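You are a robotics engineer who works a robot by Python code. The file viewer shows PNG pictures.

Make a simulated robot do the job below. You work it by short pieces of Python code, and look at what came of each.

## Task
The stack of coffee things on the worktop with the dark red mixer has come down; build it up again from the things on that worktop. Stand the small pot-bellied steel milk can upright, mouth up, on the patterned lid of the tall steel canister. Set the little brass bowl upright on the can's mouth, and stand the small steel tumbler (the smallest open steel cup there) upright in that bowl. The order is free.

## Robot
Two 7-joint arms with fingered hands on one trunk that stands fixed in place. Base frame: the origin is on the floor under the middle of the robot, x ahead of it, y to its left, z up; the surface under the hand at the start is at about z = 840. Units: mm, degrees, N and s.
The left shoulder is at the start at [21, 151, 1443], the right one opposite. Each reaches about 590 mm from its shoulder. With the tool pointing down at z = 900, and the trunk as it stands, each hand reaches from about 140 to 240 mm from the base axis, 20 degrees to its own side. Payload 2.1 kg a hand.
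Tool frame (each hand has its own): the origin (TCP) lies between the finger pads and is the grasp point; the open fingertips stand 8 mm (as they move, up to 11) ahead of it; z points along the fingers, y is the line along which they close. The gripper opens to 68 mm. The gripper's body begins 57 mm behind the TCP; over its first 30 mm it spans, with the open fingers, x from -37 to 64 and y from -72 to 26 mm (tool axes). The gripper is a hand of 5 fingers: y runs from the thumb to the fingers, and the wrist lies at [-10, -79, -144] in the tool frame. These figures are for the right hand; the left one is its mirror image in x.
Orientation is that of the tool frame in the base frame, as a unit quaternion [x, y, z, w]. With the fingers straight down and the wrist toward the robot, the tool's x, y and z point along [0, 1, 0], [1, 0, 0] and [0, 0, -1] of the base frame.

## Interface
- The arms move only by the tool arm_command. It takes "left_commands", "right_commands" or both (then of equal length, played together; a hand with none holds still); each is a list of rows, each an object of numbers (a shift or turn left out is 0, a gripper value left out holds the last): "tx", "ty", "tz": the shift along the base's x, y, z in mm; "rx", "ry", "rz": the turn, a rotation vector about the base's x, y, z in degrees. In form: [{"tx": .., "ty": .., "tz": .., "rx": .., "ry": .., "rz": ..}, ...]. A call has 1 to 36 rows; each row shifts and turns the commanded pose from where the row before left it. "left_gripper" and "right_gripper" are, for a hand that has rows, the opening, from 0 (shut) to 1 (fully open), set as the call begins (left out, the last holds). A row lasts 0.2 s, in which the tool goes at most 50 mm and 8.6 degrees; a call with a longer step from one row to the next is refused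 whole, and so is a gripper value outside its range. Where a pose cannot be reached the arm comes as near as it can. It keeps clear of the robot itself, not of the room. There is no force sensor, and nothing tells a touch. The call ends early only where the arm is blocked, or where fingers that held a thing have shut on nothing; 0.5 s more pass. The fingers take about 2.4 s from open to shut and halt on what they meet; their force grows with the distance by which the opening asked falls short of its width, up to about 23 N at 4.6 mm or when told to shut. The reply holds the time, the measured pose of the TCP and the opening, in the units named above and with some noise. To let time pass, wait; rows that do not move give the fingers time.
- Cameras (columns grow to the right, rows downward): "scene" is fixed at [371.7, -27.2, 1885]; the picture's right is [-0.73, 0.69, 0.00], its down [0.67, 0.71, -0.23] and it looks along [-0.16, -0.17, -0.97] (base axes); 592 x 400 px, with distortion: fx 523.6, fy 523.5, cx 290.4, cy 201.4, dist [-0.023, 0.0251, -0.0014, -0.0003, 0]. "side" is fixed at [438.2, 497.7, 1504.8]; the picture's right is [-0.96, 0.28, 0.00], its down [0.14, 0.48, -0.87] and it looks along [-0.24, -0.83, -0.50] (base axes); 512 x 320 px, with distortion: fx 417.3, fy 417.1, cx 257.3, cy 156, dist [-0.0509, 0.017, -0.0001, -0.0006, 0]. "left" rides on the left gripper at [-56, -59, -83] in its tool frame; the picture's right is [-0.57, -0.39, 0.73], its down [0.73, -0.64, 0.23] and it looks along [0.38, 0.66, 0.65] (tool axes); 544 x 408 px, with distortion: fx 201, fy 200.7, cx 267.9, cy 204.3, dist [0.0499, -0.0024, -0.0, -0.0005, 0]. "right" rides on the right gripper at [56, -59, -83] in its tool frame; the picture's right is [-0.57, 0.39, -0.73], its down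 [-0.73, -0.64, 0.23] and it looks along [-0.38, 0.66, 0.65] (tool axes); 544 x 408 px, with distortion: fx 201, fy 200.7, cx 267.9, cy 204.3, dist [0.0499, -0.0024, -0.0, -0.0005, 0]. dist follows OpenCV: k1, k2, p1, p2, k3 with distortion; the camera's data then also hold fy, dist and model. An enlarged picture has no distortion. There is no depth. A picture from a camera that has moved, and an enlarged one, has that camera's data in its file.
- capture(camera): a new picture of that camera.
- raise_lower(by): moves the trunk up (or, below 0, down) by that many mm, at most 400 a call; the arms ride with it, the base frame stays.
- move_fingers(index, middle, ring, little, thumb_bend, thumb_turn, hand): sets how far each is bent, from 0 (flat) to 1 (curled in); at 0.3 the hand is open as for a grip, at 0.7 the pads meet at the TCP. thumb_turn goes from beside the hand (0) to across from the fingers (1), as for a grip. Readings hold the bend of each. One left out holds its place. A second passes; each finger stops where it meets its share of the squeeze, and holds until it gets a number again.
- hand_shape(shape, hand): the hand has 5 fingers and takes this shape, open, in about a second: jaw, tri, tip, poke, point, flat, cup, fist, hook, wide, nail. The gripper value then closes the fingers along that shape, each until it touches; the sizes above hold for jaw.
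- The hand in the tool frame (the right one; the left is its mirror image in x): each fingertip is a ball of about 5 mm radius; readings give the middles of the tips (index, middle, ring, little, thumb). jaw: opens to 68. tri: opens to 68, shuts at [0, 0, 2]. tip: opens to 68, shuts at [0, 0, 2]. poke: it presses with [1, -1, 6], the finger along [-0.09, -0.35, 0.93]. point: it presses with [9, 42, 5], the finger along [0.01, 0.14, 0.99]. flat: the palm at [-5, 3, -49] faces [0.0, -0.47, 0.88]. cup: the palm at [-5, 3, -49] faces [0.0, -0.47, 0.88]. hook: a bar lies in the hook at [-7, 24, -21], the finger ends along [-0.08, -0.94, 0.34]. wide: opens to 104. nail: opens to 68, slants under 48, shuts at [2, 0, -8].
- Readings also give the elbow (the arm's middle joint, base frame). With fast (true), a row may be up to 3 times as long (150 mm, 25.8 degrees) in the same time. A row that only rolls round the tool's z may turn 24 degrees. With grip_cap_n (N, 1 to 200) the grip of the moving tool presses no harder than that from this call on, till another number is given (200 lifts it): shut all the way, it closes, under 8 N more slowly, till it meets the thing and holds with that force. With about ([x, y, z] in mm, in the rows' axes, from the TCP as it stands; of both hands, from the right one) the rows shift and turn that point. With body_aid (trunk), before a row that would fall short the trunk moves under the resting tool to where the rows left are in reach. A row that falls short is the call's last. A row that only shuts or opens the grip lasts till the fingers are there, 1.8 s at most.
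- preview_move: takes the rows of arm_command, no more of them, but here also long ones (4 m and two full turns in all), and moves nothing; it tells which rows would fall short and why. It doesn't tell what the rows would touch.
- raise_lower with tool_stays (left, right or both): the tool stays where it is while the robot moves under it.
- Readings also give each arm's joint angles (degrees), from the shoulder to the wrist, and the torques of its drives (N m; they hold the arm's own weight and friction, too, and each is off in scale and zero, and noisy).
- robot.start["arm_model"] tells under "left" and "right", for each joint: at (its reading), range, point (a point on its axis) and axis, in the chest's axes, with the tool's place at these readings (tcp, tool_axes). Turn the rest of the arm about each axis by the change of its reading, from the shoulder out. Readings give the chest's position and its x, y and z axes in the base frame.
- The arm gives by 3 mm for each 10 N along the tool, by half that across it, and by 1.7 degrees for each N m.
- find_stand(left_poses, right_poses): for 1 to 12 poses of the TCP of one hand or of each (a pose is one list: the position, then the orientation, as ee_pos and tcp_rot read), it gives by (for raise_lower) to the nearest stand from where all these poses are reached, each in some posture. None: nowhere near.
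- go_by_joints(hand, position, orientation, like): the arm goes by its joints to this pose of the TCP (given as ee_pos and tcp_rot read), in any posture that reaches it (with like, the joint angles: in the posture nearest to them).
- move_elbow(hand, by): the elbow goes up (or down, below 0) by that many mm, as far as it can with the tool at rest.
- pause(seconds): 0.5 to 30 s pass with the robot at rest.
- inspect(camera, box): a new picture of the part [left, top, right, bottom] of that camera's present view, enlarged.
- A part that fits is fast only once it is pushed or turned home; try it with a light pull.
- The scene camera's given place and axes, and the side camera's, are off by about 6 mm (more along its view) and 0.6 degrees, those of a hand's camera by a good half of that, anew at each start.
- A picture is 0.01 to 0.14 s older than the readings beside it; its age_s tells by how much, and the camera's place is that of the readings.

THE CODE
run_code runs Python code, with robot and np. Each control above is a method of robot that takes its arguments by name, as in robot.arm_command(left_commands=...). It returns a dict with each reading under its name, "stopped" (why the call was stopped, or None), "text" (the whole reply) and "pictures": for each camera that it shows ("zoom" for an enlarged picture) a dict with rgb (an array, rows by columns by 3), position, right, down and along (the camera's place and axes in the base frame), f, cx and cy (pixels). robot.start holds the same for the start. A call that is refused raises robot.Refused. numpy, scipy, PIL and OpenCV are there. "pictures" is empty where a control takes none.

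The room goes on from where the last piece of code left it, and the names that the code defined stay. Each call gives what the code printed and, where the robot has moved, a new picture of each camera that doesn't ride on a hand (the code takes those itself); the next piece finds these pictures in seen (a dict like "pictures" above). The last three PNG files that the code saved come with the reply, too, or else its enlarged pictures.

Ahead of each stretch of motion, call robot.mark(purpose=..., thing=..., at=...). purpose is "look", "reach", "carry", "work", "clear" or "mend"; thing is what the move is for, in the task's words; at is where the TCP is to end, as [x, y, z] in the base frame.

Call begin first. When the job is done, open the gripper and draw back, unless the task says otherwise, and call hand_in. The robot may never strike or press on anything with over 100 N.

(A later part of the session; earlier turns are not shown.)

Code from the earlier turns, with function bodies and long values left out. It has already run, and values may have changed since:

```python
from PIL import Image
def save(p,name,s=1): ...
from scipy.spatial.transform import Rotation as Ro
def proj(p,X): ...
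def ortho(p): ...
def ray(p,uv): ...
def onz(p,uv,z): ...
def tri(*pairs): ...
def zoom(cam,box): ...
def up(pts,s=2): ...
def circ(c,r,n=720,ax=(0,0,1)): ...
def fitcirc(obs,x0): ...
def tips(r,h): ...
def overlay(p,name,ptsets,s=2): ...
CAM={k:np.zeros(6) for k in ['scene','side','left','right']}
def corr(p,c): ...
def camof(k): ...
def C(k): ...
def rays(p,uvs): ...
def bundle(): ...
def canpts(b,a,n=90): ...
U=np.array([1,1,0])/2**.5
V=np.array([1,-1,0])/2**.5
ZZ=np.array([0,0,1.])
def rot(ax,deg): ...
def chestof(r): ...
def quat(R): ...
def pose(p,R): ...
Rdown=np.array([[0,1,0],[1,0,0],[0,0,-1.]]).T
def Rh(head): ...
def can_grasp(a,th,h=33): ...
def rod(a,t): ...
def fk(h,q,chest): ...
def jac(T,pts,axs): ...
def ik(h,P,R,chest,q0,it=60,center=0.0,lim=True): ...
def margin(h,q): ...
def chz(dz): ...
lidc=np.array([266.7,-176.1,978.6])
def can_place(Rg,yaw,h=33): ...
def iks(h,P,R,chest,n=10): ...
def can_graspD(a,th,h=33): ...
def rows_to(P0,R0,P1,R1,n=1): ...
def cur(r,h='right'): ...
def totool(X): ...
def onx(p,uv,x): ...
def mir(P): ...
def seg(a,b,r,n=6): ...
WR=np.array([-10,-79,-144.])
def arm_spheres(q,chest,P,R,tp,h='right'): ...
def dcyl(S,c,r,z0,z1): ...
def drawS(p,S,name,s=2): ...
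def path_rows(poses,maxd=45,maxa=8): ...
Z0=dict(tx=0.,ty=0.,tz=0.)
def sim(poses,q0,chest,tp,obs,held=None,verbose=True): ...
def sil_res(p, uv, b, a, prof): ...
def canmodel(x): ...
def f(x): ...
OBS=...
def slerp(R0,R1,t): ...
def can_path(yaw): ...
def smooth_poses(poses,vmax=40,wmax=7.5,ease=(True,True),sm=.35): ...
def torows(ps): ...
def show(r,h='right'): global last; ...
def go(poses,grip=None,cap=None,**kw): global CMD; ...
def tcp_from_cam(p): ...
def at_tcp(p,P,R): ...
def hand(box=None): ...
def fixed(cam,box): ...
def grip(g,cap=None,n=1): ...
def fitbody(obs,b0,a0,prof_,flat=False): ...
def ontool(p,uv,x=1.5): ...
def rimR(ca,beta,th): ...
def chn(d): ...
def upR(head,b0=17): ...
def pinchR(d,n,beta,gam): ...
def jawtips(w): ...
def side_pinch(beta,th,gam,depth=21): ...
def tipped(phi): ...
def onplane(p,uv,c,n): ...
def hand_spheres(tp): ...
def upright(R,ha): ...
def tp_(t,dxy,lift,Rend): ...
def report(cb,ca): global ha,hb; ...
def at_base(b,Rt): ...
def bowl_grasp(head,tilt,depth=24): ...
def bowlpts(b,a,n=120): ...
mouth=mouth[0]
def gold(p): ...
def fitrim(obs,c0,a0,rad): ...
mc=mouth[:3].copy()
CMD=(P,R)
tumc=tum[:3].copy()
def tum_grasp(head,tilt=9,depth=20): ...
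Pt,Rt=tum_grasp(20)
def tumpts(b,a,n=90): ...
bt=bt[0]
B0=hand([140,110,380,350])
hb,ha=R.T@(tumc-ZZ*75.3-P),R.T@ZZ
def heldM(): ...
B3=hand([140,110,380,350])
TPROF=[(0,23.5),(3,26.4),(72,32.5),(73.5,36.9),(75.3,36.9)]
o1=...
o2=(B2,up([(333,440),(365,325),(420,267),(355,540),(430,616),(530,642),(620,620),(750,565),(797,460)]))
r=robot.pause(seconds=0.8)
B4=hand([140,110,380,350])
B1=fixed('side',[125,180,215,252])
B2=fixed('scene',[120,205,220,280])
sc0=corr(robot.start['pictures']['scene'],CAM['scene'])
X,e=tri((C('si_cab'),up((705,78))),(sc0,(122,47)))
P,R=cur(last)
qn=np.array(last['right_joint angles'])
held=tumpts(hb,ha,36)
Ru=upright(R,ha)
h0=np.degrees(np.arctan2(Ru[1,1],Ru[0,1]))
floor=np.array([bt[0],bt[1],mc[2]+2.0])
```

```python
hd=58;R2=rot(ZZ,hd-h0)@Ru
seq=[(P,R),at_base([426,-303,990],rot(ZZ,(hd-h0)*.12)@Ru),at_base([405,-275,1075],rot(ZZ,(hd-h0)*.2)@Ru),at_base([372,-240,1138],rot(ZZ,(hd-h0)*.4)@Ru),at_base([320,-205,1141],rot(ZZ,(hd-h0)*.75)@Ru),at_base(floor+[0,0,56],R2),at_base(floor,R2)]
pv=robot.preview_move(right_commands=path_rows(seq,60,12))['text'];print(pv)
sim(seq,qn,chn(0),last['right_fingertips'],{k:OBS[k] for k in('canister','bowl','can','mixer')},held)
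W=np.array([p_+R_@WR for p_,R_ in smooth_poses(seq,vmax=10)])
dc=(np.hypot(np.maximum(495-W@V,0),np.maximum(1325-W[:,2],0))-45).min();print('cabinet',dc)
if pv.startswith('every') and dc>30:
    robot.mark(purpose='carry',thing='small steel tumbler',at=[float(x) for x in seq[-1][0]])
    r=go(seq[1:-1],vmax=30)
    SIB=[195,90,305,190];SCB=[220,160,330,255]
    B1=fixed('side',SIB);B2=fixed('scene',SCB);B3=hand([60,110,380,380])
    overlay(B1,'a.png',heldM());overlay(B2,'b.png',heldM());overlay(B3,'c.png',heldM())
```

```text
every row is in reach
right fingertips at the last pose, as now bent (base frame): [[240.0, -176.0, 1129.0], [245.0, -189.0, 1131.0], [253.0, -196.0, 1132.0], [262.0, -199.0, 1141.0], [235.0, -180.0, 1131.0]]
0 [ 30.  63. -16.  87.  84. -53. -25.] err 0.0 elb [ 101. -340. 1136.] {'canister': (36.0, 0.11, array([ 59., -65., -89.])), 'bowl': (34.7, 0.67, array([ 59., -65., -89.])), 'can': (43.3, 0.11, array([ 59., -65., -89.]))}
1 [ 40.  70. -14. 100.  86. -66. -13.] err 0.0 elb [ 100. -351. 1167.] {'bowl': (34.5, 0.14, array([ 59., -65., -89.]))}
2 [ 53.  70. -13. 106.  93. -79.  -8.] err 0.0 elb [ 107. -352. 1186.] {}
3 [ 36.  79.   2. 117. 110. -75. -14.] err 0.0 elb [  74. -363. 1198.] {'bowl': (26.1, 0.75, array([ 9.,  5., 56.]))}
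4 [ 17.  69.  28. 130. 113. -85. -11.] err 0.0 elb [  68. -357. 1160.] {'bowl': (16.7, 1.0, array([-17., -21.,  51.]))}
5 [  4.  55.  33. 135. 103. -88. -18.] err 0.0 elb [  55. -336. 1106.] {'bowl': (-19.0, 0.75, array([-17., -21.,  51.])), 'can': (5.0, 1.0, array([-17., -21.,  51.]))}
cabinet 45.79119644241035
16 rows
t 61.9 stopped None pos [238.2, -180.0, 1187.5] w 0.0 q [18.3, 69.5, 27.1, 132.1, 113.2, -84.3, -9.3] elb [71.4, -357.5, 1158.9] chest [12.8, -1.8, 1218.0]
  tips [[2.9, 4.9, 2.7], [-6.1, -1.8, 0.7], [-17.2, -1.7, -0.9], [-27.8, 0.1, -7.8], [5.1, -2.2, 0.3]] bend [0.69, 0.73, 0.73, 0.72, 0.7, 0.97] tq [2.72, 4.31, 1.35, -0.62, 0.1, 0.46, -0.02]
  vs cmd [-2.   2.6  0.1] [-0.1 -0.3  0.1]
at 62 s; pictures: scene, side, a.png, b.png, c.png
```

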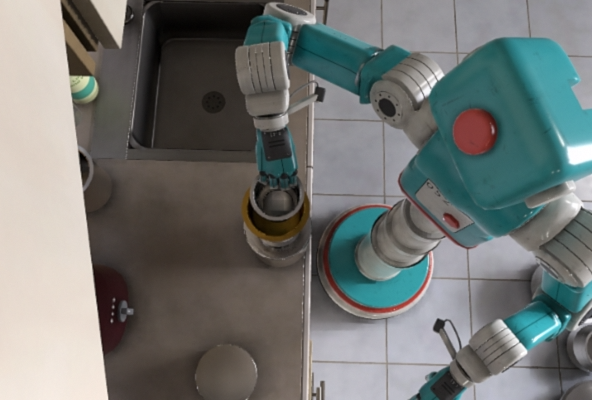

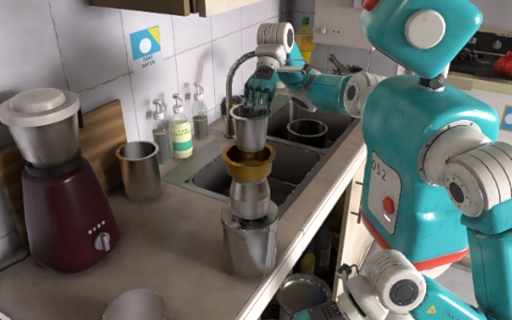

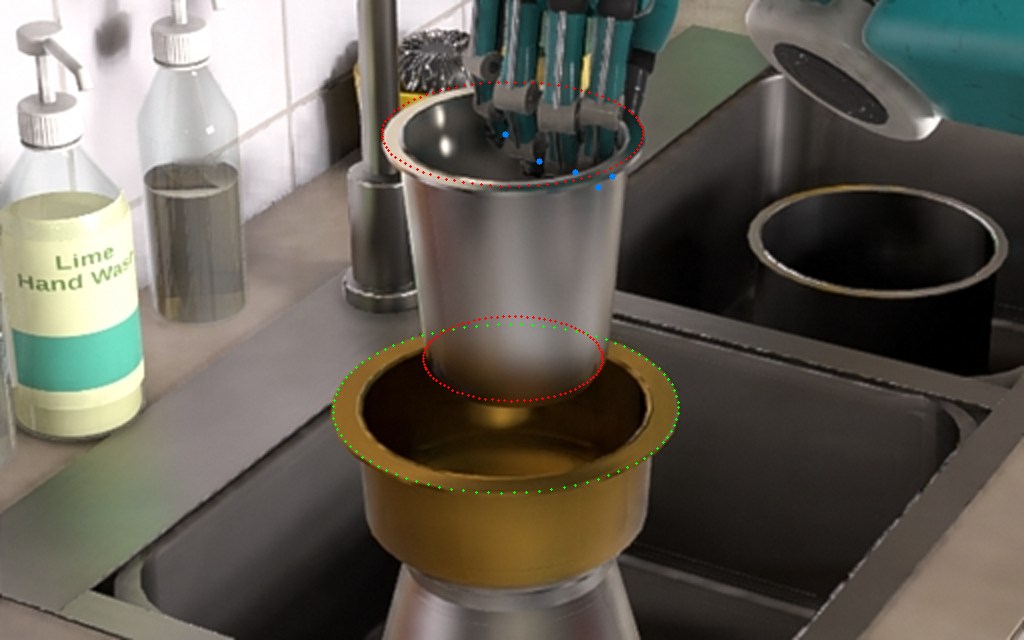

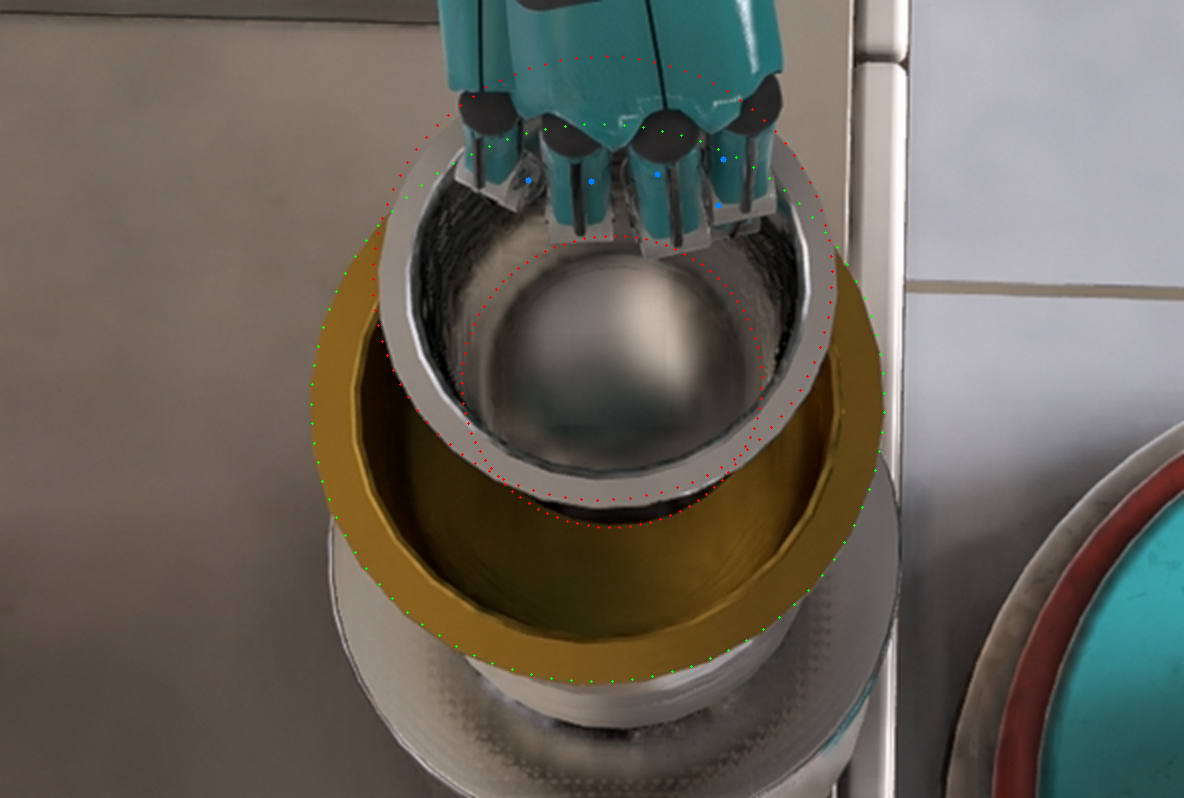

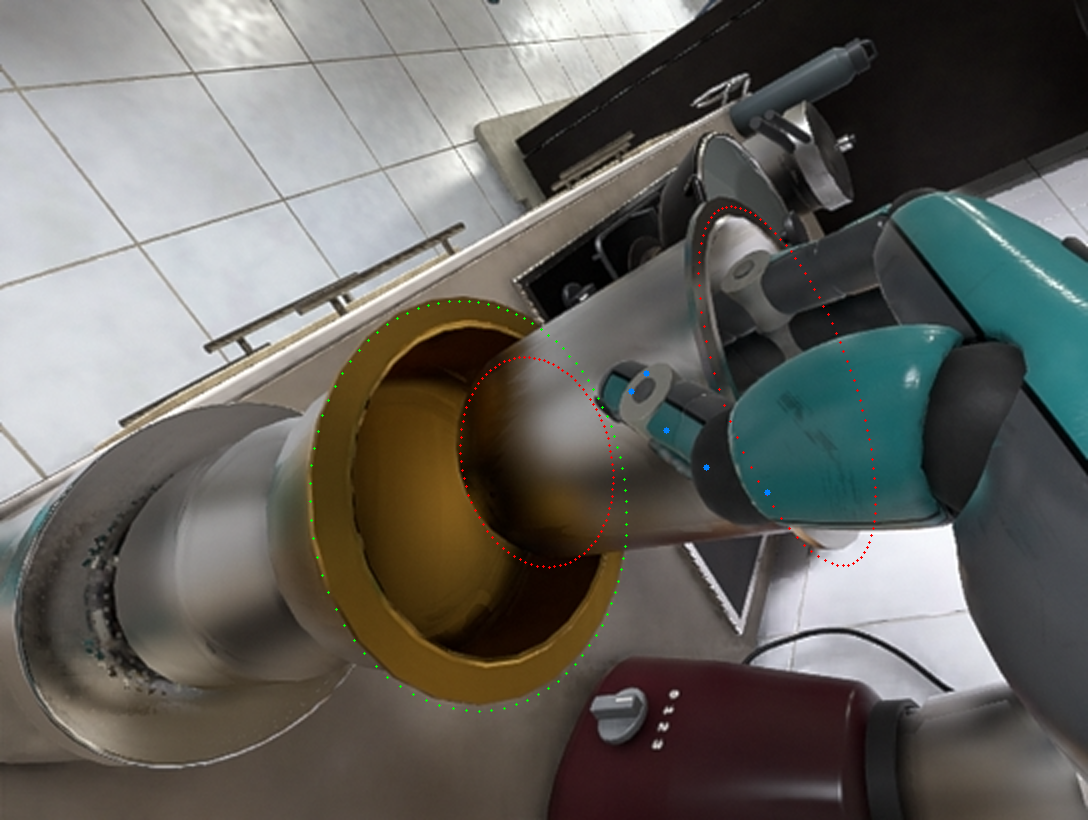

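```python
P,R=cur(last)
o1=(B1,up([(383,141),(415,104),(405,210),(414,290),(423,360),(455,392),(515,404),(580,391),(608,355),(616,280),(625,200),(646,141)]))
o2=(B2,up([(379,290),(400,185),(445,125),(395,375),(470,470),(610,524),(740,465),(815,375),(838,280),(815,185)]))
report(*fitbody([o1,o2],P+R@hb,R@ha,TPROF))
CMD=(P,R);R2=upright(R,ha)
if np.degrees(Ro.from_matrix(R2@R.T).magnitude())<5:
    go([at_base(floor+[0,0,35],R2),at_base(floor+[0,0,9],R2)],vmax=15,ease=(True,False))
    B3=hand([60,110,380,380])
    r=go([at_base(floor+[0,0,0.5],R2)],vmax=3.5,ease=(False,True))
    B1=fixed('side',SIB);B2=fixed('scene',SCB);B4=hand([60,110,380,380])
    M=[circ(floor+[0,0,75.3],36.9,90),circ(bt[:3],51.7,90)]
    P,R=cur(last);print(P+R@hb,floor)
    overlay(B1,'a.png',M);overlay(B2,'b.png',M)
    Image.fromarray(np.hstack([B3['rgb'][60:330,180:480],B4['rgb'][60:330,180:480]]).astype('uint8')).resize((1500,675),Image.LANCZOS).save('c.png')
```

```text
res [-0.1 -0.5  0.6  1.1  1.2 -0.2 -0.8  0.1  0.5  0.5  0.7  0.6 -0.2  0.2  0.1  0.4  0.9 -0.1 -0.  -0.2  0.3  0.2  0.  -0. ]
base [ 263.36 -173.67 1130.65] axis [0.01 0.01 1.  ] tilt 0.8 in tool [-16.07   3.93  60.26] [-0.03  0.26 -0.96]
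   55.1 25.2   55.6 24.2   57.6 21.5   65.0 23.6   55.5 31.6
5 rows
t 63.3 stopped None pos [243.3, -181.5, 1140.5] w 0.0 q [6.3, 56.4, 32.3, 135.8, 103.9, -87.5, -15.8] elb [57.2, -338.1, 1108.8] chest [12.8, -1.7, 1218.0]
  tips [[3.6, 4.6, 3.4], [-7.8, -1.8, 0.2], [-17.6, -1.2, -0.9], [-27.1, 0.1, -8.1], [3.8, -1.5, 1.0]] bend [0.69, 0.73, 0.73, 0.72, 0.7, 0.99] tq [2.55, 4.3, 1.47, 0.12, 0.12, 0.36, 0.03]
  vs cmd [2.8 1.9 0.1] [0.4 0.2 0. ]
4 rows
t 64.6 stopped None pos [242.4, -183.1, 1134.1] w 0.0 q [4.7, 55.0, 32.6, 135.8, 102.7, -87.7, -17.3] elb [55.1, -335.1, 1102.7] chest [11.7, -0.6, 1217.7]
  tips [[3.6, 4.6, 3.4], [-5.4, -1.9, 0.7], [-16.9, -1.7, -0.1], [-25.6, -1.2, -8.3], [5.3, -2.3, -1.0]] bend [0.69, 0.73, 0.73, 0.73, 0.7, 0.99] tq [1.12, 3.91, 0.26, 0.01, -0.15, -0.19, -0.04]
  vs cmd [1.9 0.3 2.2] [0.3 0.1 0. ]
[ 267.95 -175.81 1077.54] [ 266.2  -176.51 1074.8 ]
at 65 s; pictures: scene, side, a.png, b.png, c.png
```

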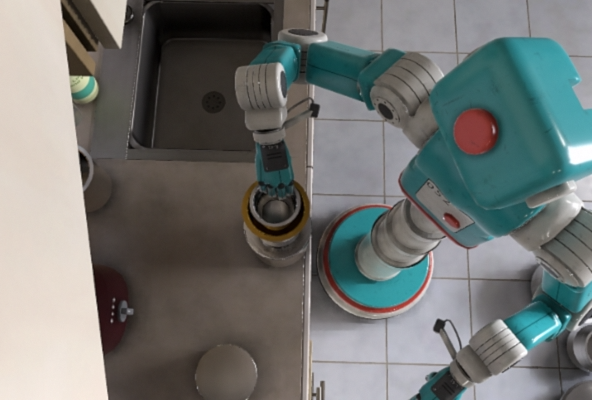

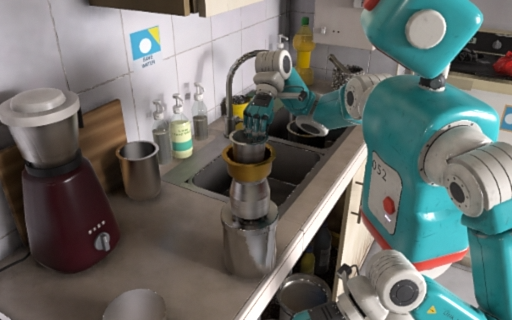

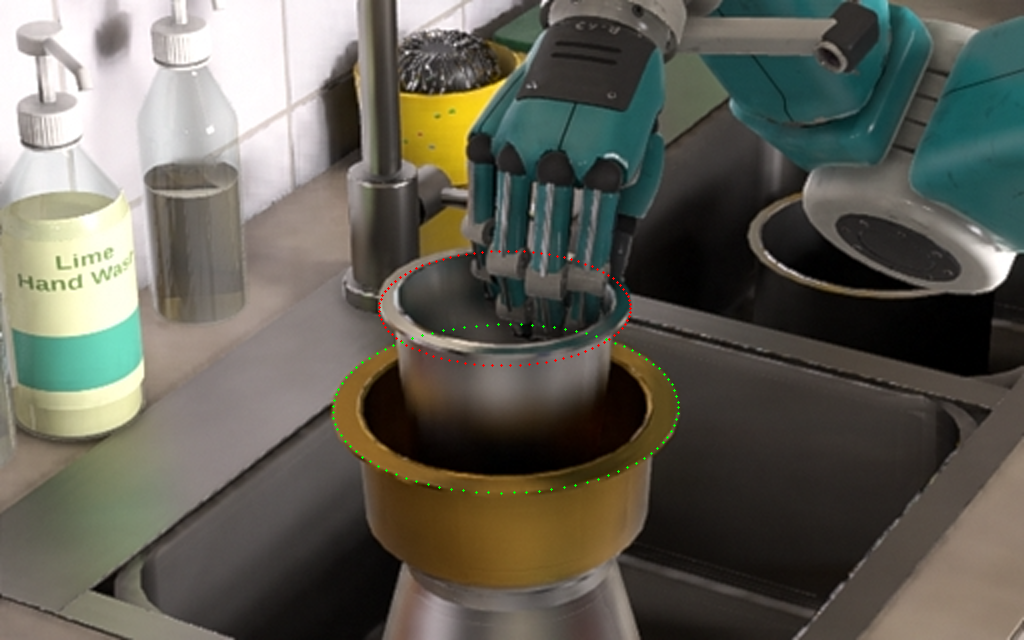

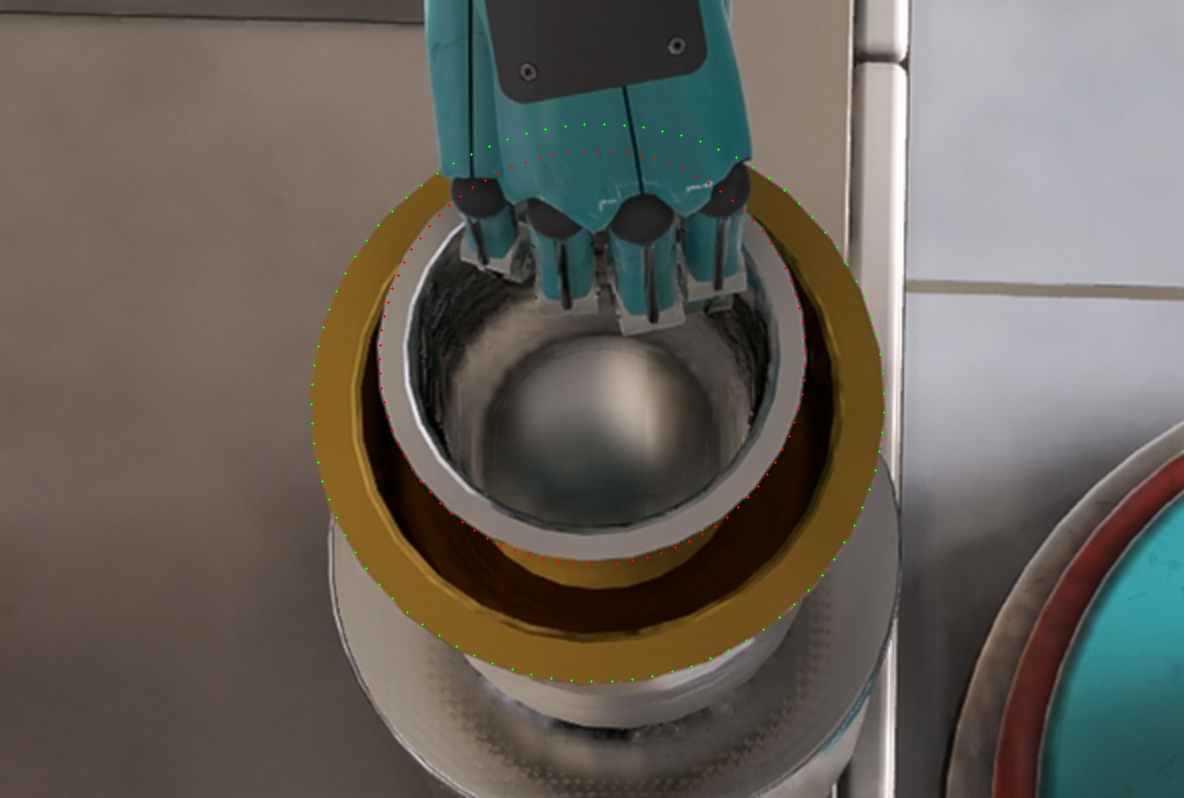

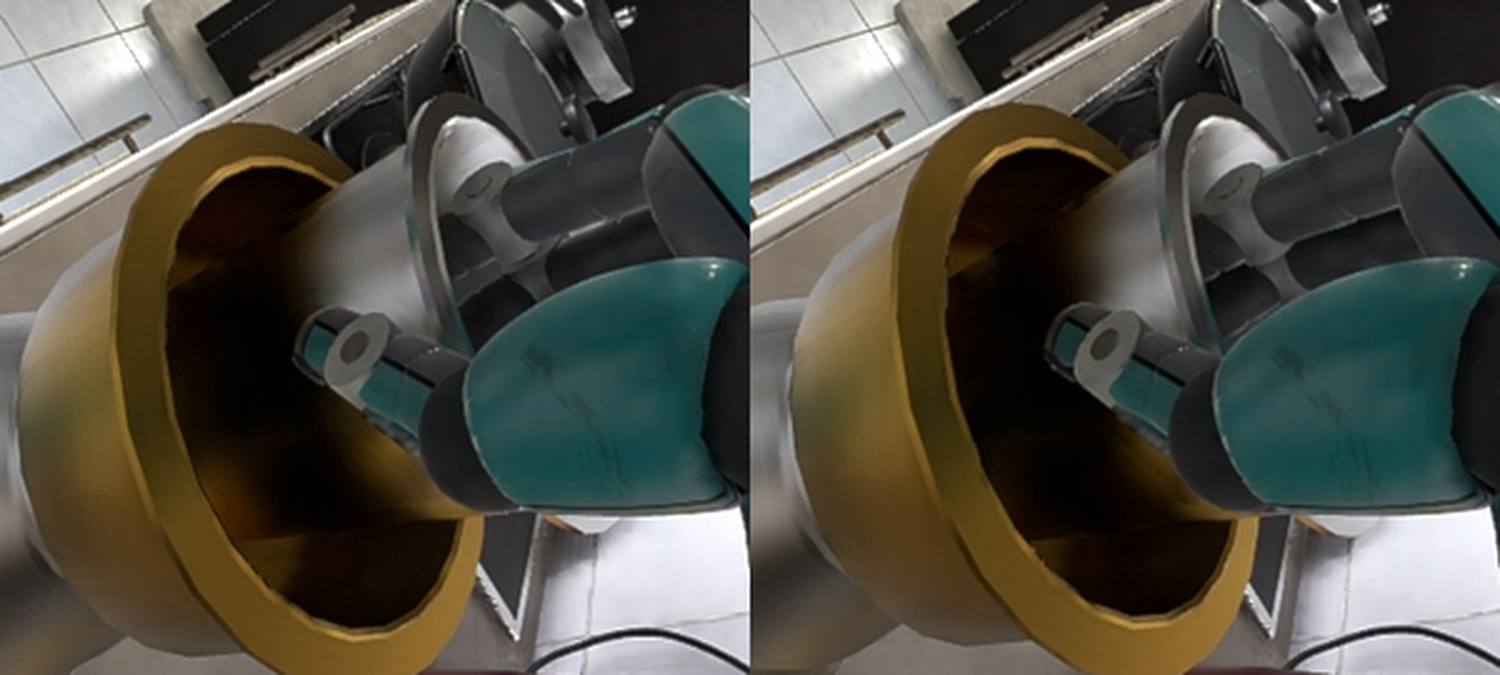

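```python
Pend=np.array([235,-330,1165.]);Rend=rot(ZZ,20)@rot([0,1,0],-25)@Rdown
robot.mark(purpose='clear',thing='small steel tumbler',at=[float(x) for x in Pend])
r=robot.arm_command(right_commands=[Z0,Z0,dict(tz=.7),dict(tz=1.3),dict(tz=2.),dict(tz=2.)],right_gripper=31/104)
CMD=(CMD[0]+[0,0,6],CMD[1]);show(r)
print([(round(np.linalg.norm((t-floor)[:2]),1),round(t[2])) for t in tips(last,'right')])
B1=fixed('side',SIB);B2=fixed('scene',SCB);B4=hand([60,110,380,380])
overlay(B1,'a.png',M);overlay(B2,'b.png',M);save(B4,'c.png',2)
th=tips(last,'right')[4]-floor;th[2]=0;th/=np.linalg.norm(th)
P,R=CMD;OBS['tum']=(floor,37,1075,1153)
seq=[(P,R),(P+th*6+[0,0,6],R),(P+th*7+[0,0,48],R),(np.array([236,-255,1188.]),slerp(R,Rend,.25)),(Pend,Rend)]
sim(seq,np.array(last['right_joint angles']),chn(0),last['right_fingertips'],OBS)
print(robot.preview_move(right_commands=torows(smooth_poses(seq)))['text'])
```

```text
t 67.1 stopped None pos [242.5, -182.8, 1137.4] w 31.2 q [5.7, 55.9, 32.5, 135.6, 103.5, -87.7, -16.5] elb [57.7, -340.0, 1106.3] chest [13.2, -1.1, 1218.4]
  tips [[3.9, 19.7, 1.7], [-7.2, 19.4, 2.7], [-17.6, 19.6, 1.4], [-28.7, 21.9, -8.2], [1.3, -20.9, 2.0]] bend [0.52, 0.52, 0.52, 0.52, 0.51, 1.0] tq [1.61, 3.58, 1.58, 0.17, 0.12, 0.22, 0.06]
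  vs cmd [ 2.   0.6 -0.5] [0.3 0.1 0. ]
[(np.float64(20.7), 1141), (np.float64(9.6), 1140), (np.float64(1.5), 1142), (np.float64(11.7), 1152), (np.float64(41.6), 1130)]
0 [  5.  56.  35. 135. 105. -90. -17.] err 0.0 elb [  56. -339. 1109.] {'tum': (-11.9, 1.0, array([-7., 19.,  3.])), 'bowl': (13.3, 1.0, array([  1., -21.,   2.]))}
1 [ 14.  66.  33. 131. 113. -88. -12.] err 0.0 elb [  67. -355. 1149.] {'tum': (2.1, 0.33, array([-7., 19.,  3.])), 'bowl': (27.3, 0.33, array([  1., -21.,   2.]))}
2 [  10.   59.   49.  121.  109. -100.  -18.] err 0.0 elb [  58. -347. 1126.] {'tum': (27.6, 0.2, array([  1., -21.,   2.]))}
3 [   3.   46.   67.  120.   90. -102.  -18.] err 0.0 elb [  41. -322. 1083.] {}
every row is in reach
right fingertips at the last pose, as now bent (base frame): [[253.0, -319.0, 1172.0], [257.0, -330.0, 1171.0], [260.0, -340.0, 1173.0], [262.0, -350.0, 1182.0], [219.0, -335.0, 1155.0]]
at 67 s; pictures: scene, side, a.png, b.png, c.png
```

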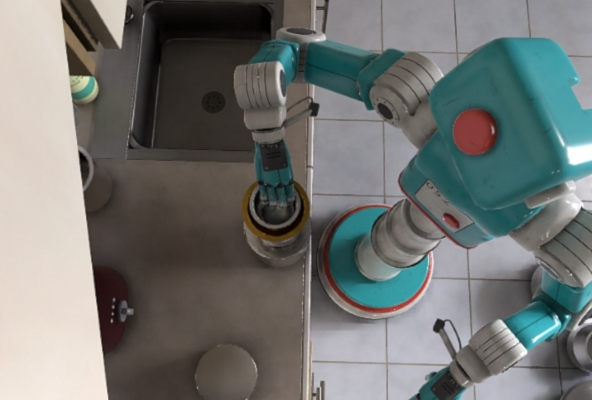

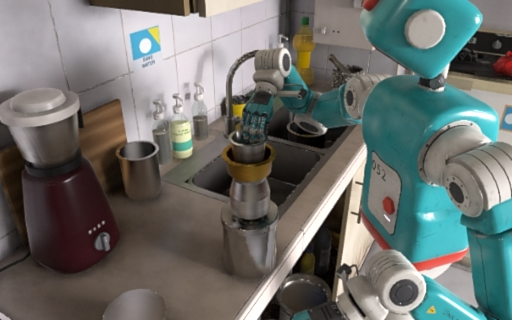

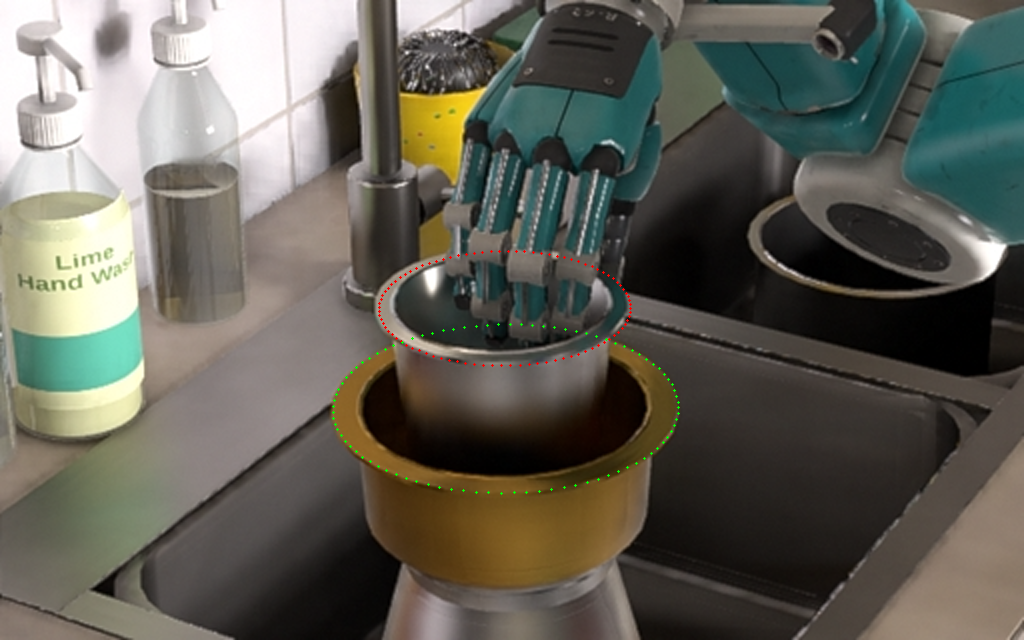

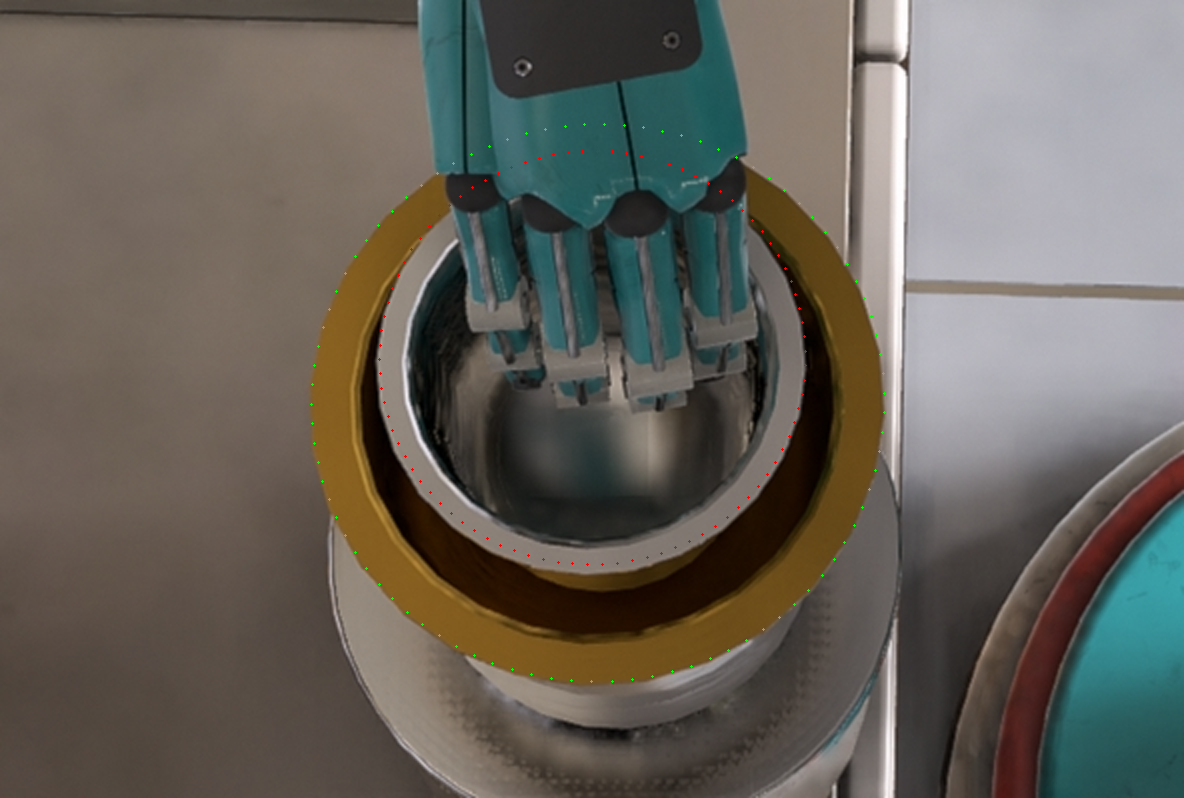

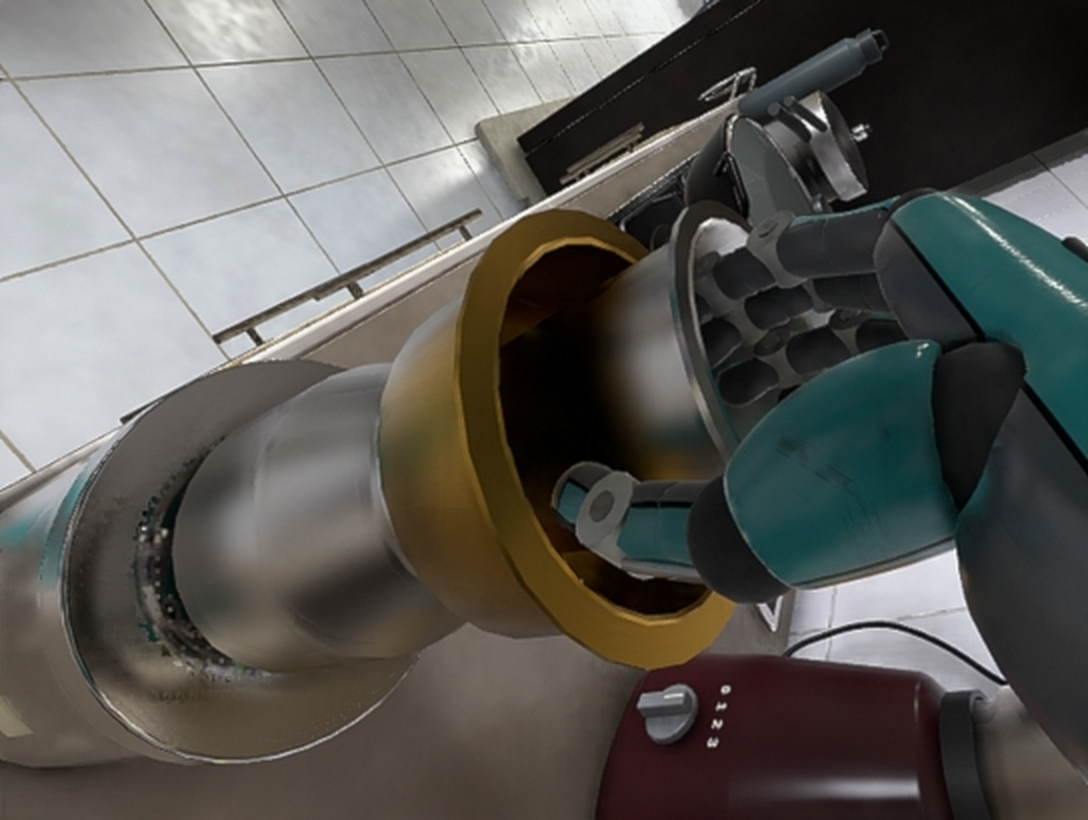

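```python
bk=-R[:,1]*[1,1,0];bk/=np.linalg.norm(bk)
Pend=np.array([225,-320,1175.]);Rend=rot(ZZ,-22)@R
seq=[(P,R),(P+bk*7+[0,0,5],R),(P+bk*8+[0,0,48],R),(np.array([232,-255,1188.]),slerp(R,Rend,.4)),(Pend,Rend)]
print((Pend+Rend@WR)@V,(Pend+Rend@WR))
pv=robot.preview_move(right_commands=torows(smooth_poses(seq)))['text'];print(pv)
if pv.startswith('every'):
    robot.mark(purpose='clear',thing='small steel tumbler',at=[float(x) for x in Pend])
    go(seq[1:3],vmax=15,ease=(True,False))
    r=go(seq[3:],grip=.8,vmax=28)
    r=robot.pause(seconds=1.5)
B1=fixed('side',[170,115,330,285]);B2=fixed('scene',[215,160,340,275])
save(B1,'a.png',2);save(B2,'b.png',2)
s0=robot.start['pictures'];n1=robot.capture(camera='side')['pictures']['side']
Image.fromarray(np.vstack([s0['side']['rgb'],n1['rgb']]).astype('uint8')).resize((1024,1280),Image.LANCZOS).save('c.png')
```

```text
372.810599543205 [ 135.88 -391.35 1293.51]
every row is in reach
right fingertips at the last pose, as now bent (base frame): [[240.0, -305.0, 1179.0], [247.0, -314.0, 1178.0], [253.0, -323.0, 1180.0], [258.0, -331.0, 1190.0], [210.0, -331.0, 1168.0]]
5 rows
t 68.5 stopped None pos [238.6, -190.4, 1185.3] w 31.2 q [15.1, 66.5, 32.2, 130.5, 113.5, -87.6, -11.9] elb [69.3, -356.1, 1148.2] chest [13.1, -1.1, 1218.4]
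  tips [[3.9, 19.7, 1.7], [-7.2, 19.4, 2.7], [-17.6, 19.6, 1.4], [-28.7, 21.9, -8.2], [1.3, -20.9, 2.0]] bend [0.52, 0.52, 0.52, 0.52, 0.51, 1.0] tq [1.78, 3.48, 1.31, -0.35, 0.02, 0.33, 0.0]
  vs cmd [ 2.3 -0.2 -0.6] [0.3 0.1 0. ]
7 rows
t 70.5 stopped None pos [226.8, -319.6, 1174.9] w 81.6 q [-6.3, 59.6, 65.1, 113.9, 103.9, -102.0, -23.2] elb [28.3, -354.4, 1127.7] chest [11.9, -1.3, 1218.2]
  tips [[3.5, 46.0, -1.5], [-6.5, 46.7, -2.2], [-18.2, 46.3, -4.4], [-28.6, 44.3, -17.6], [-0.2, -47.8, -1.7]] bend [0.23, 0.24, 0.23, 0.17, 0.0, 0.98] tq [1.46, 5.14, 1.33, 0.6, 0.11, 0.23, 0.06]
  vs cmd [ 1.8  0.4 -0.1] [ 0.4  0.1 -0.3]
at 72 s; pictures: scene, side, a.png, b.png, c.png
```

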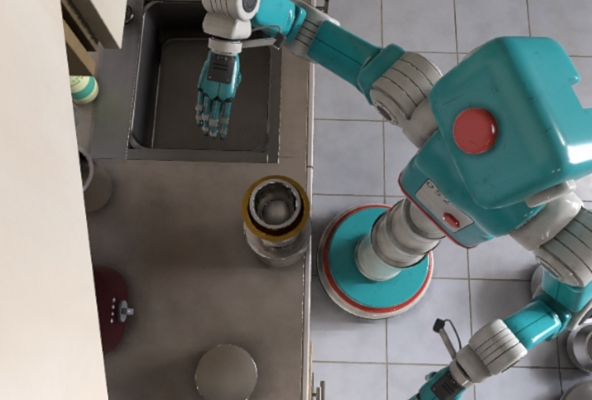

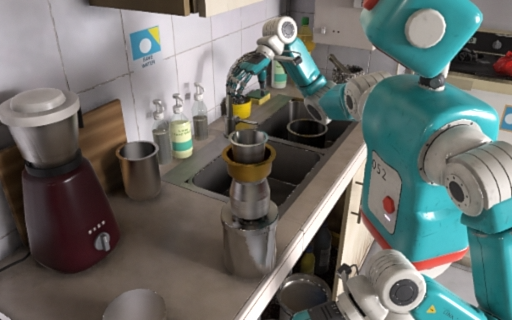

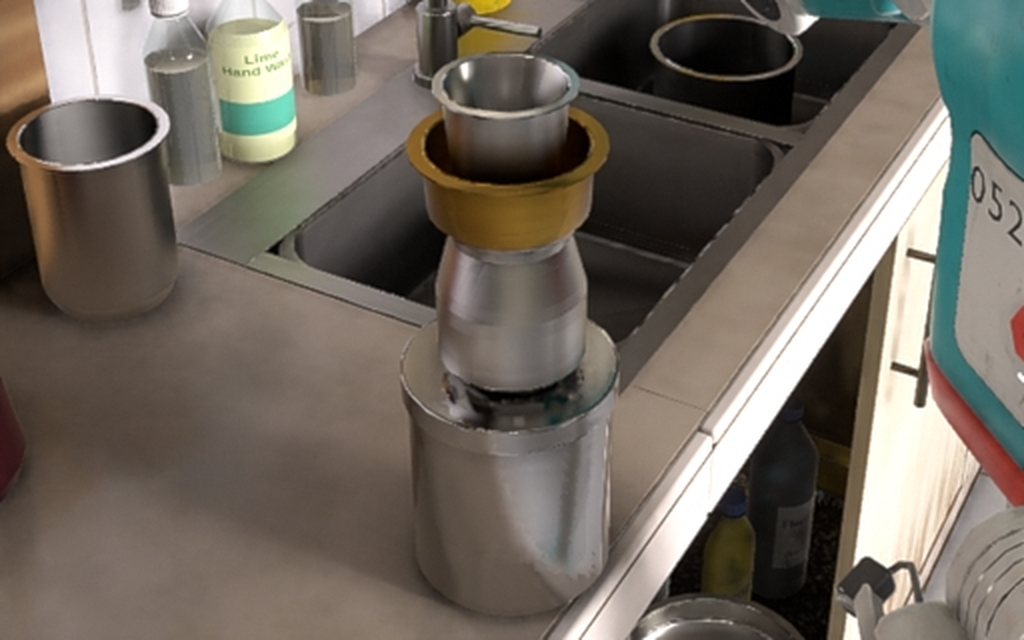

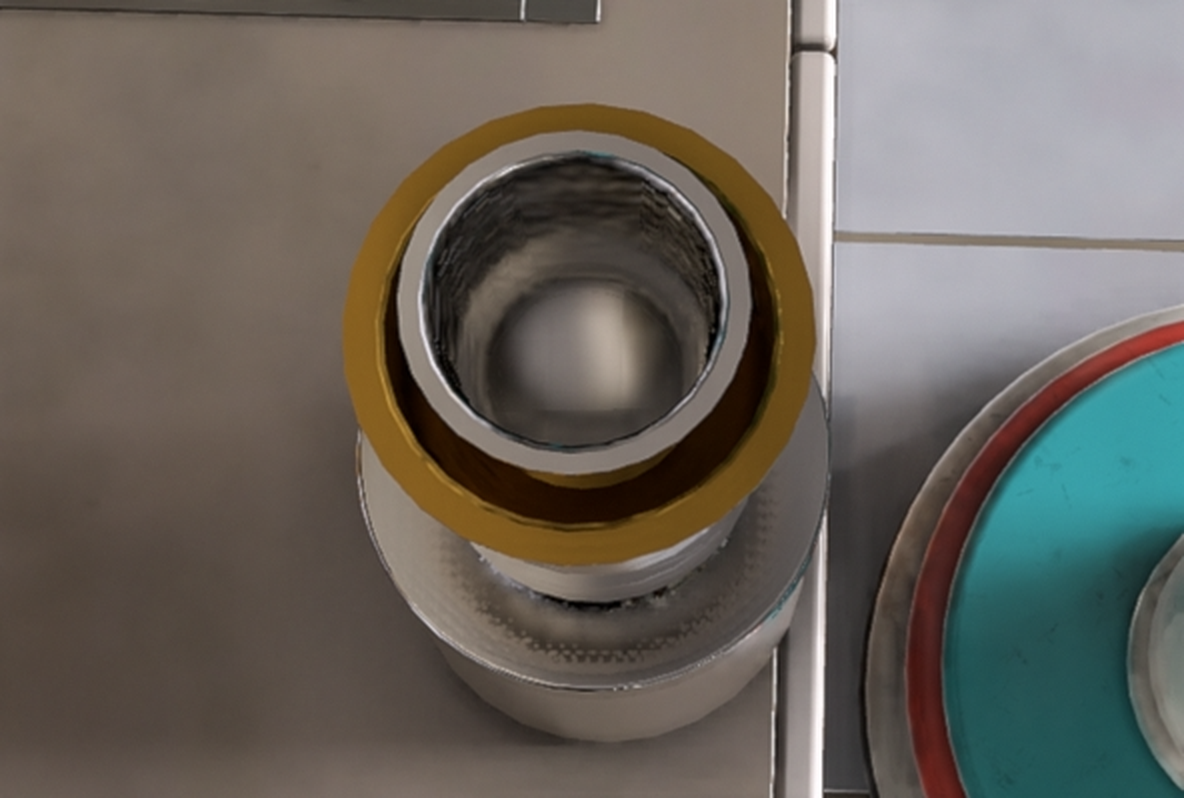

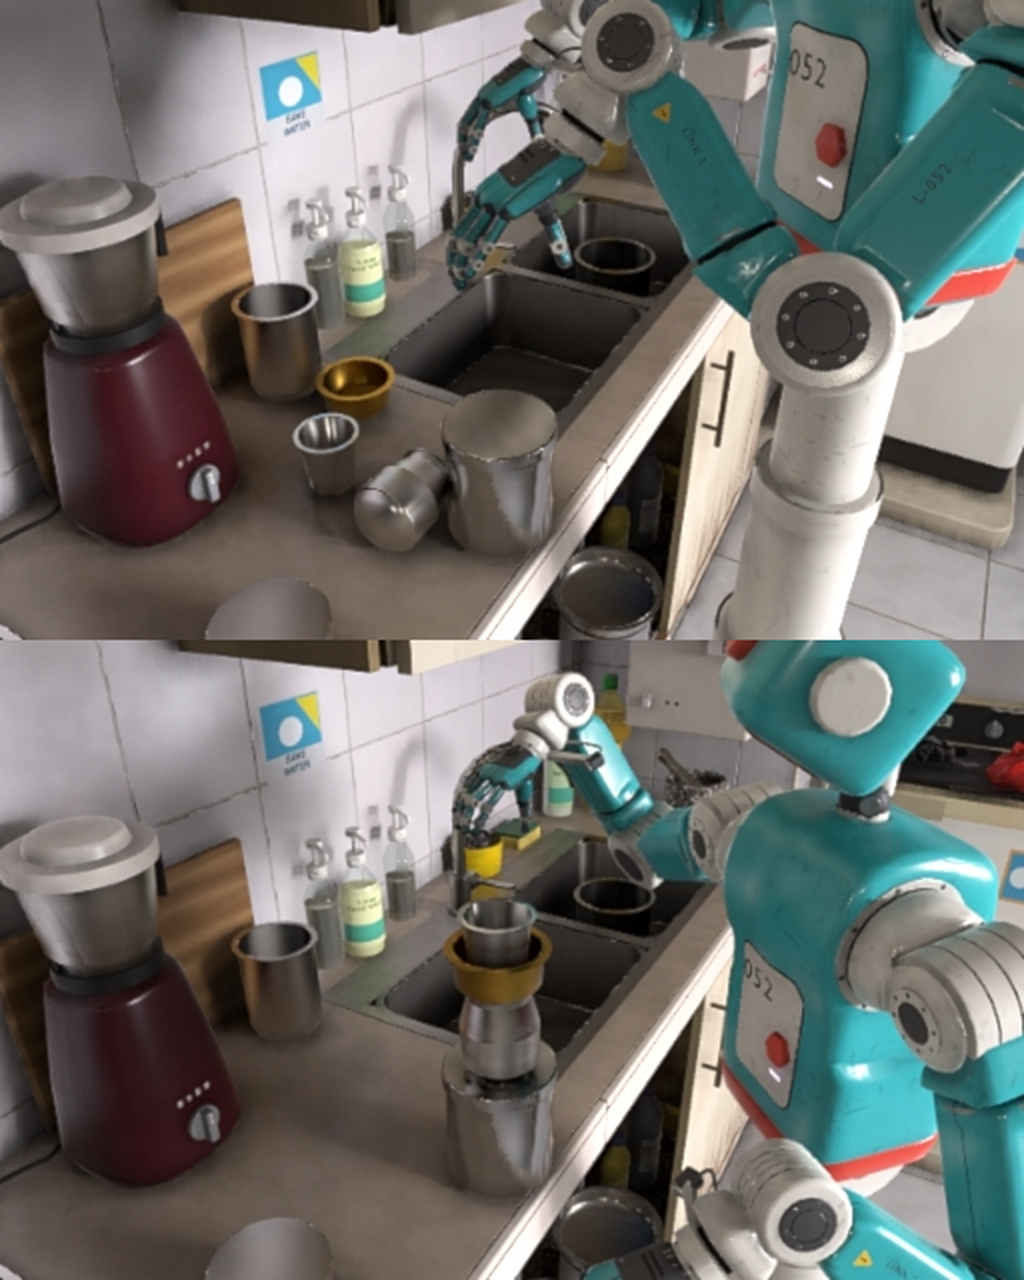

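```python
c,a=fitrim([(B1,up([(432,85),(580,85),(506,53),(506,119),(455,61),(558,62)])),(B2,up([(397,305),(751,300),(575,130),(572,474),(450,180),(700,180),(447,424),(698,424)]))],floor+[0,0,76],ZZ,36.9);print('tumbler',c,np.degrees(np.arccos(a[2])))
c,a=fitrim([(B1,up([(406,148),(609,147),(507,194),(435,180),(580,179)])),(B2,up([(343,335),(816,330),(580,103),(578,566),(412,170),(747,170),(410,497),(745,499)]))],bt[:3],ZZ,51.7);print('bowl',c,np.degrees(np.arccos(a[2])))
print('can',mouth,'lid',lidc)
```

```text
res [-0.1  0.3 -0.4 -0.   0.2  0.   0.2  0.1  0.2  0.2  0.2  0.2  0.4  0.1]
tumbler [ 267.53 -175.34 1151.43] 0.42061831819251494
res [ 0.2  0.2 -0.2  0.1  0.1 -0.1 -0.1  0.   0.1  0.2  0.   0.   0. ]
bowl [ 266.69 -176.06 1118.29] 0.6711670796069643
can [ 265.39 -176.92 1072.8    36.19] lid [ 266.7 -176.1  978.6]
at 72 s; pictures: none, as the robot has not moved
```

Request:
hand_in()

```text
Handed in.
```

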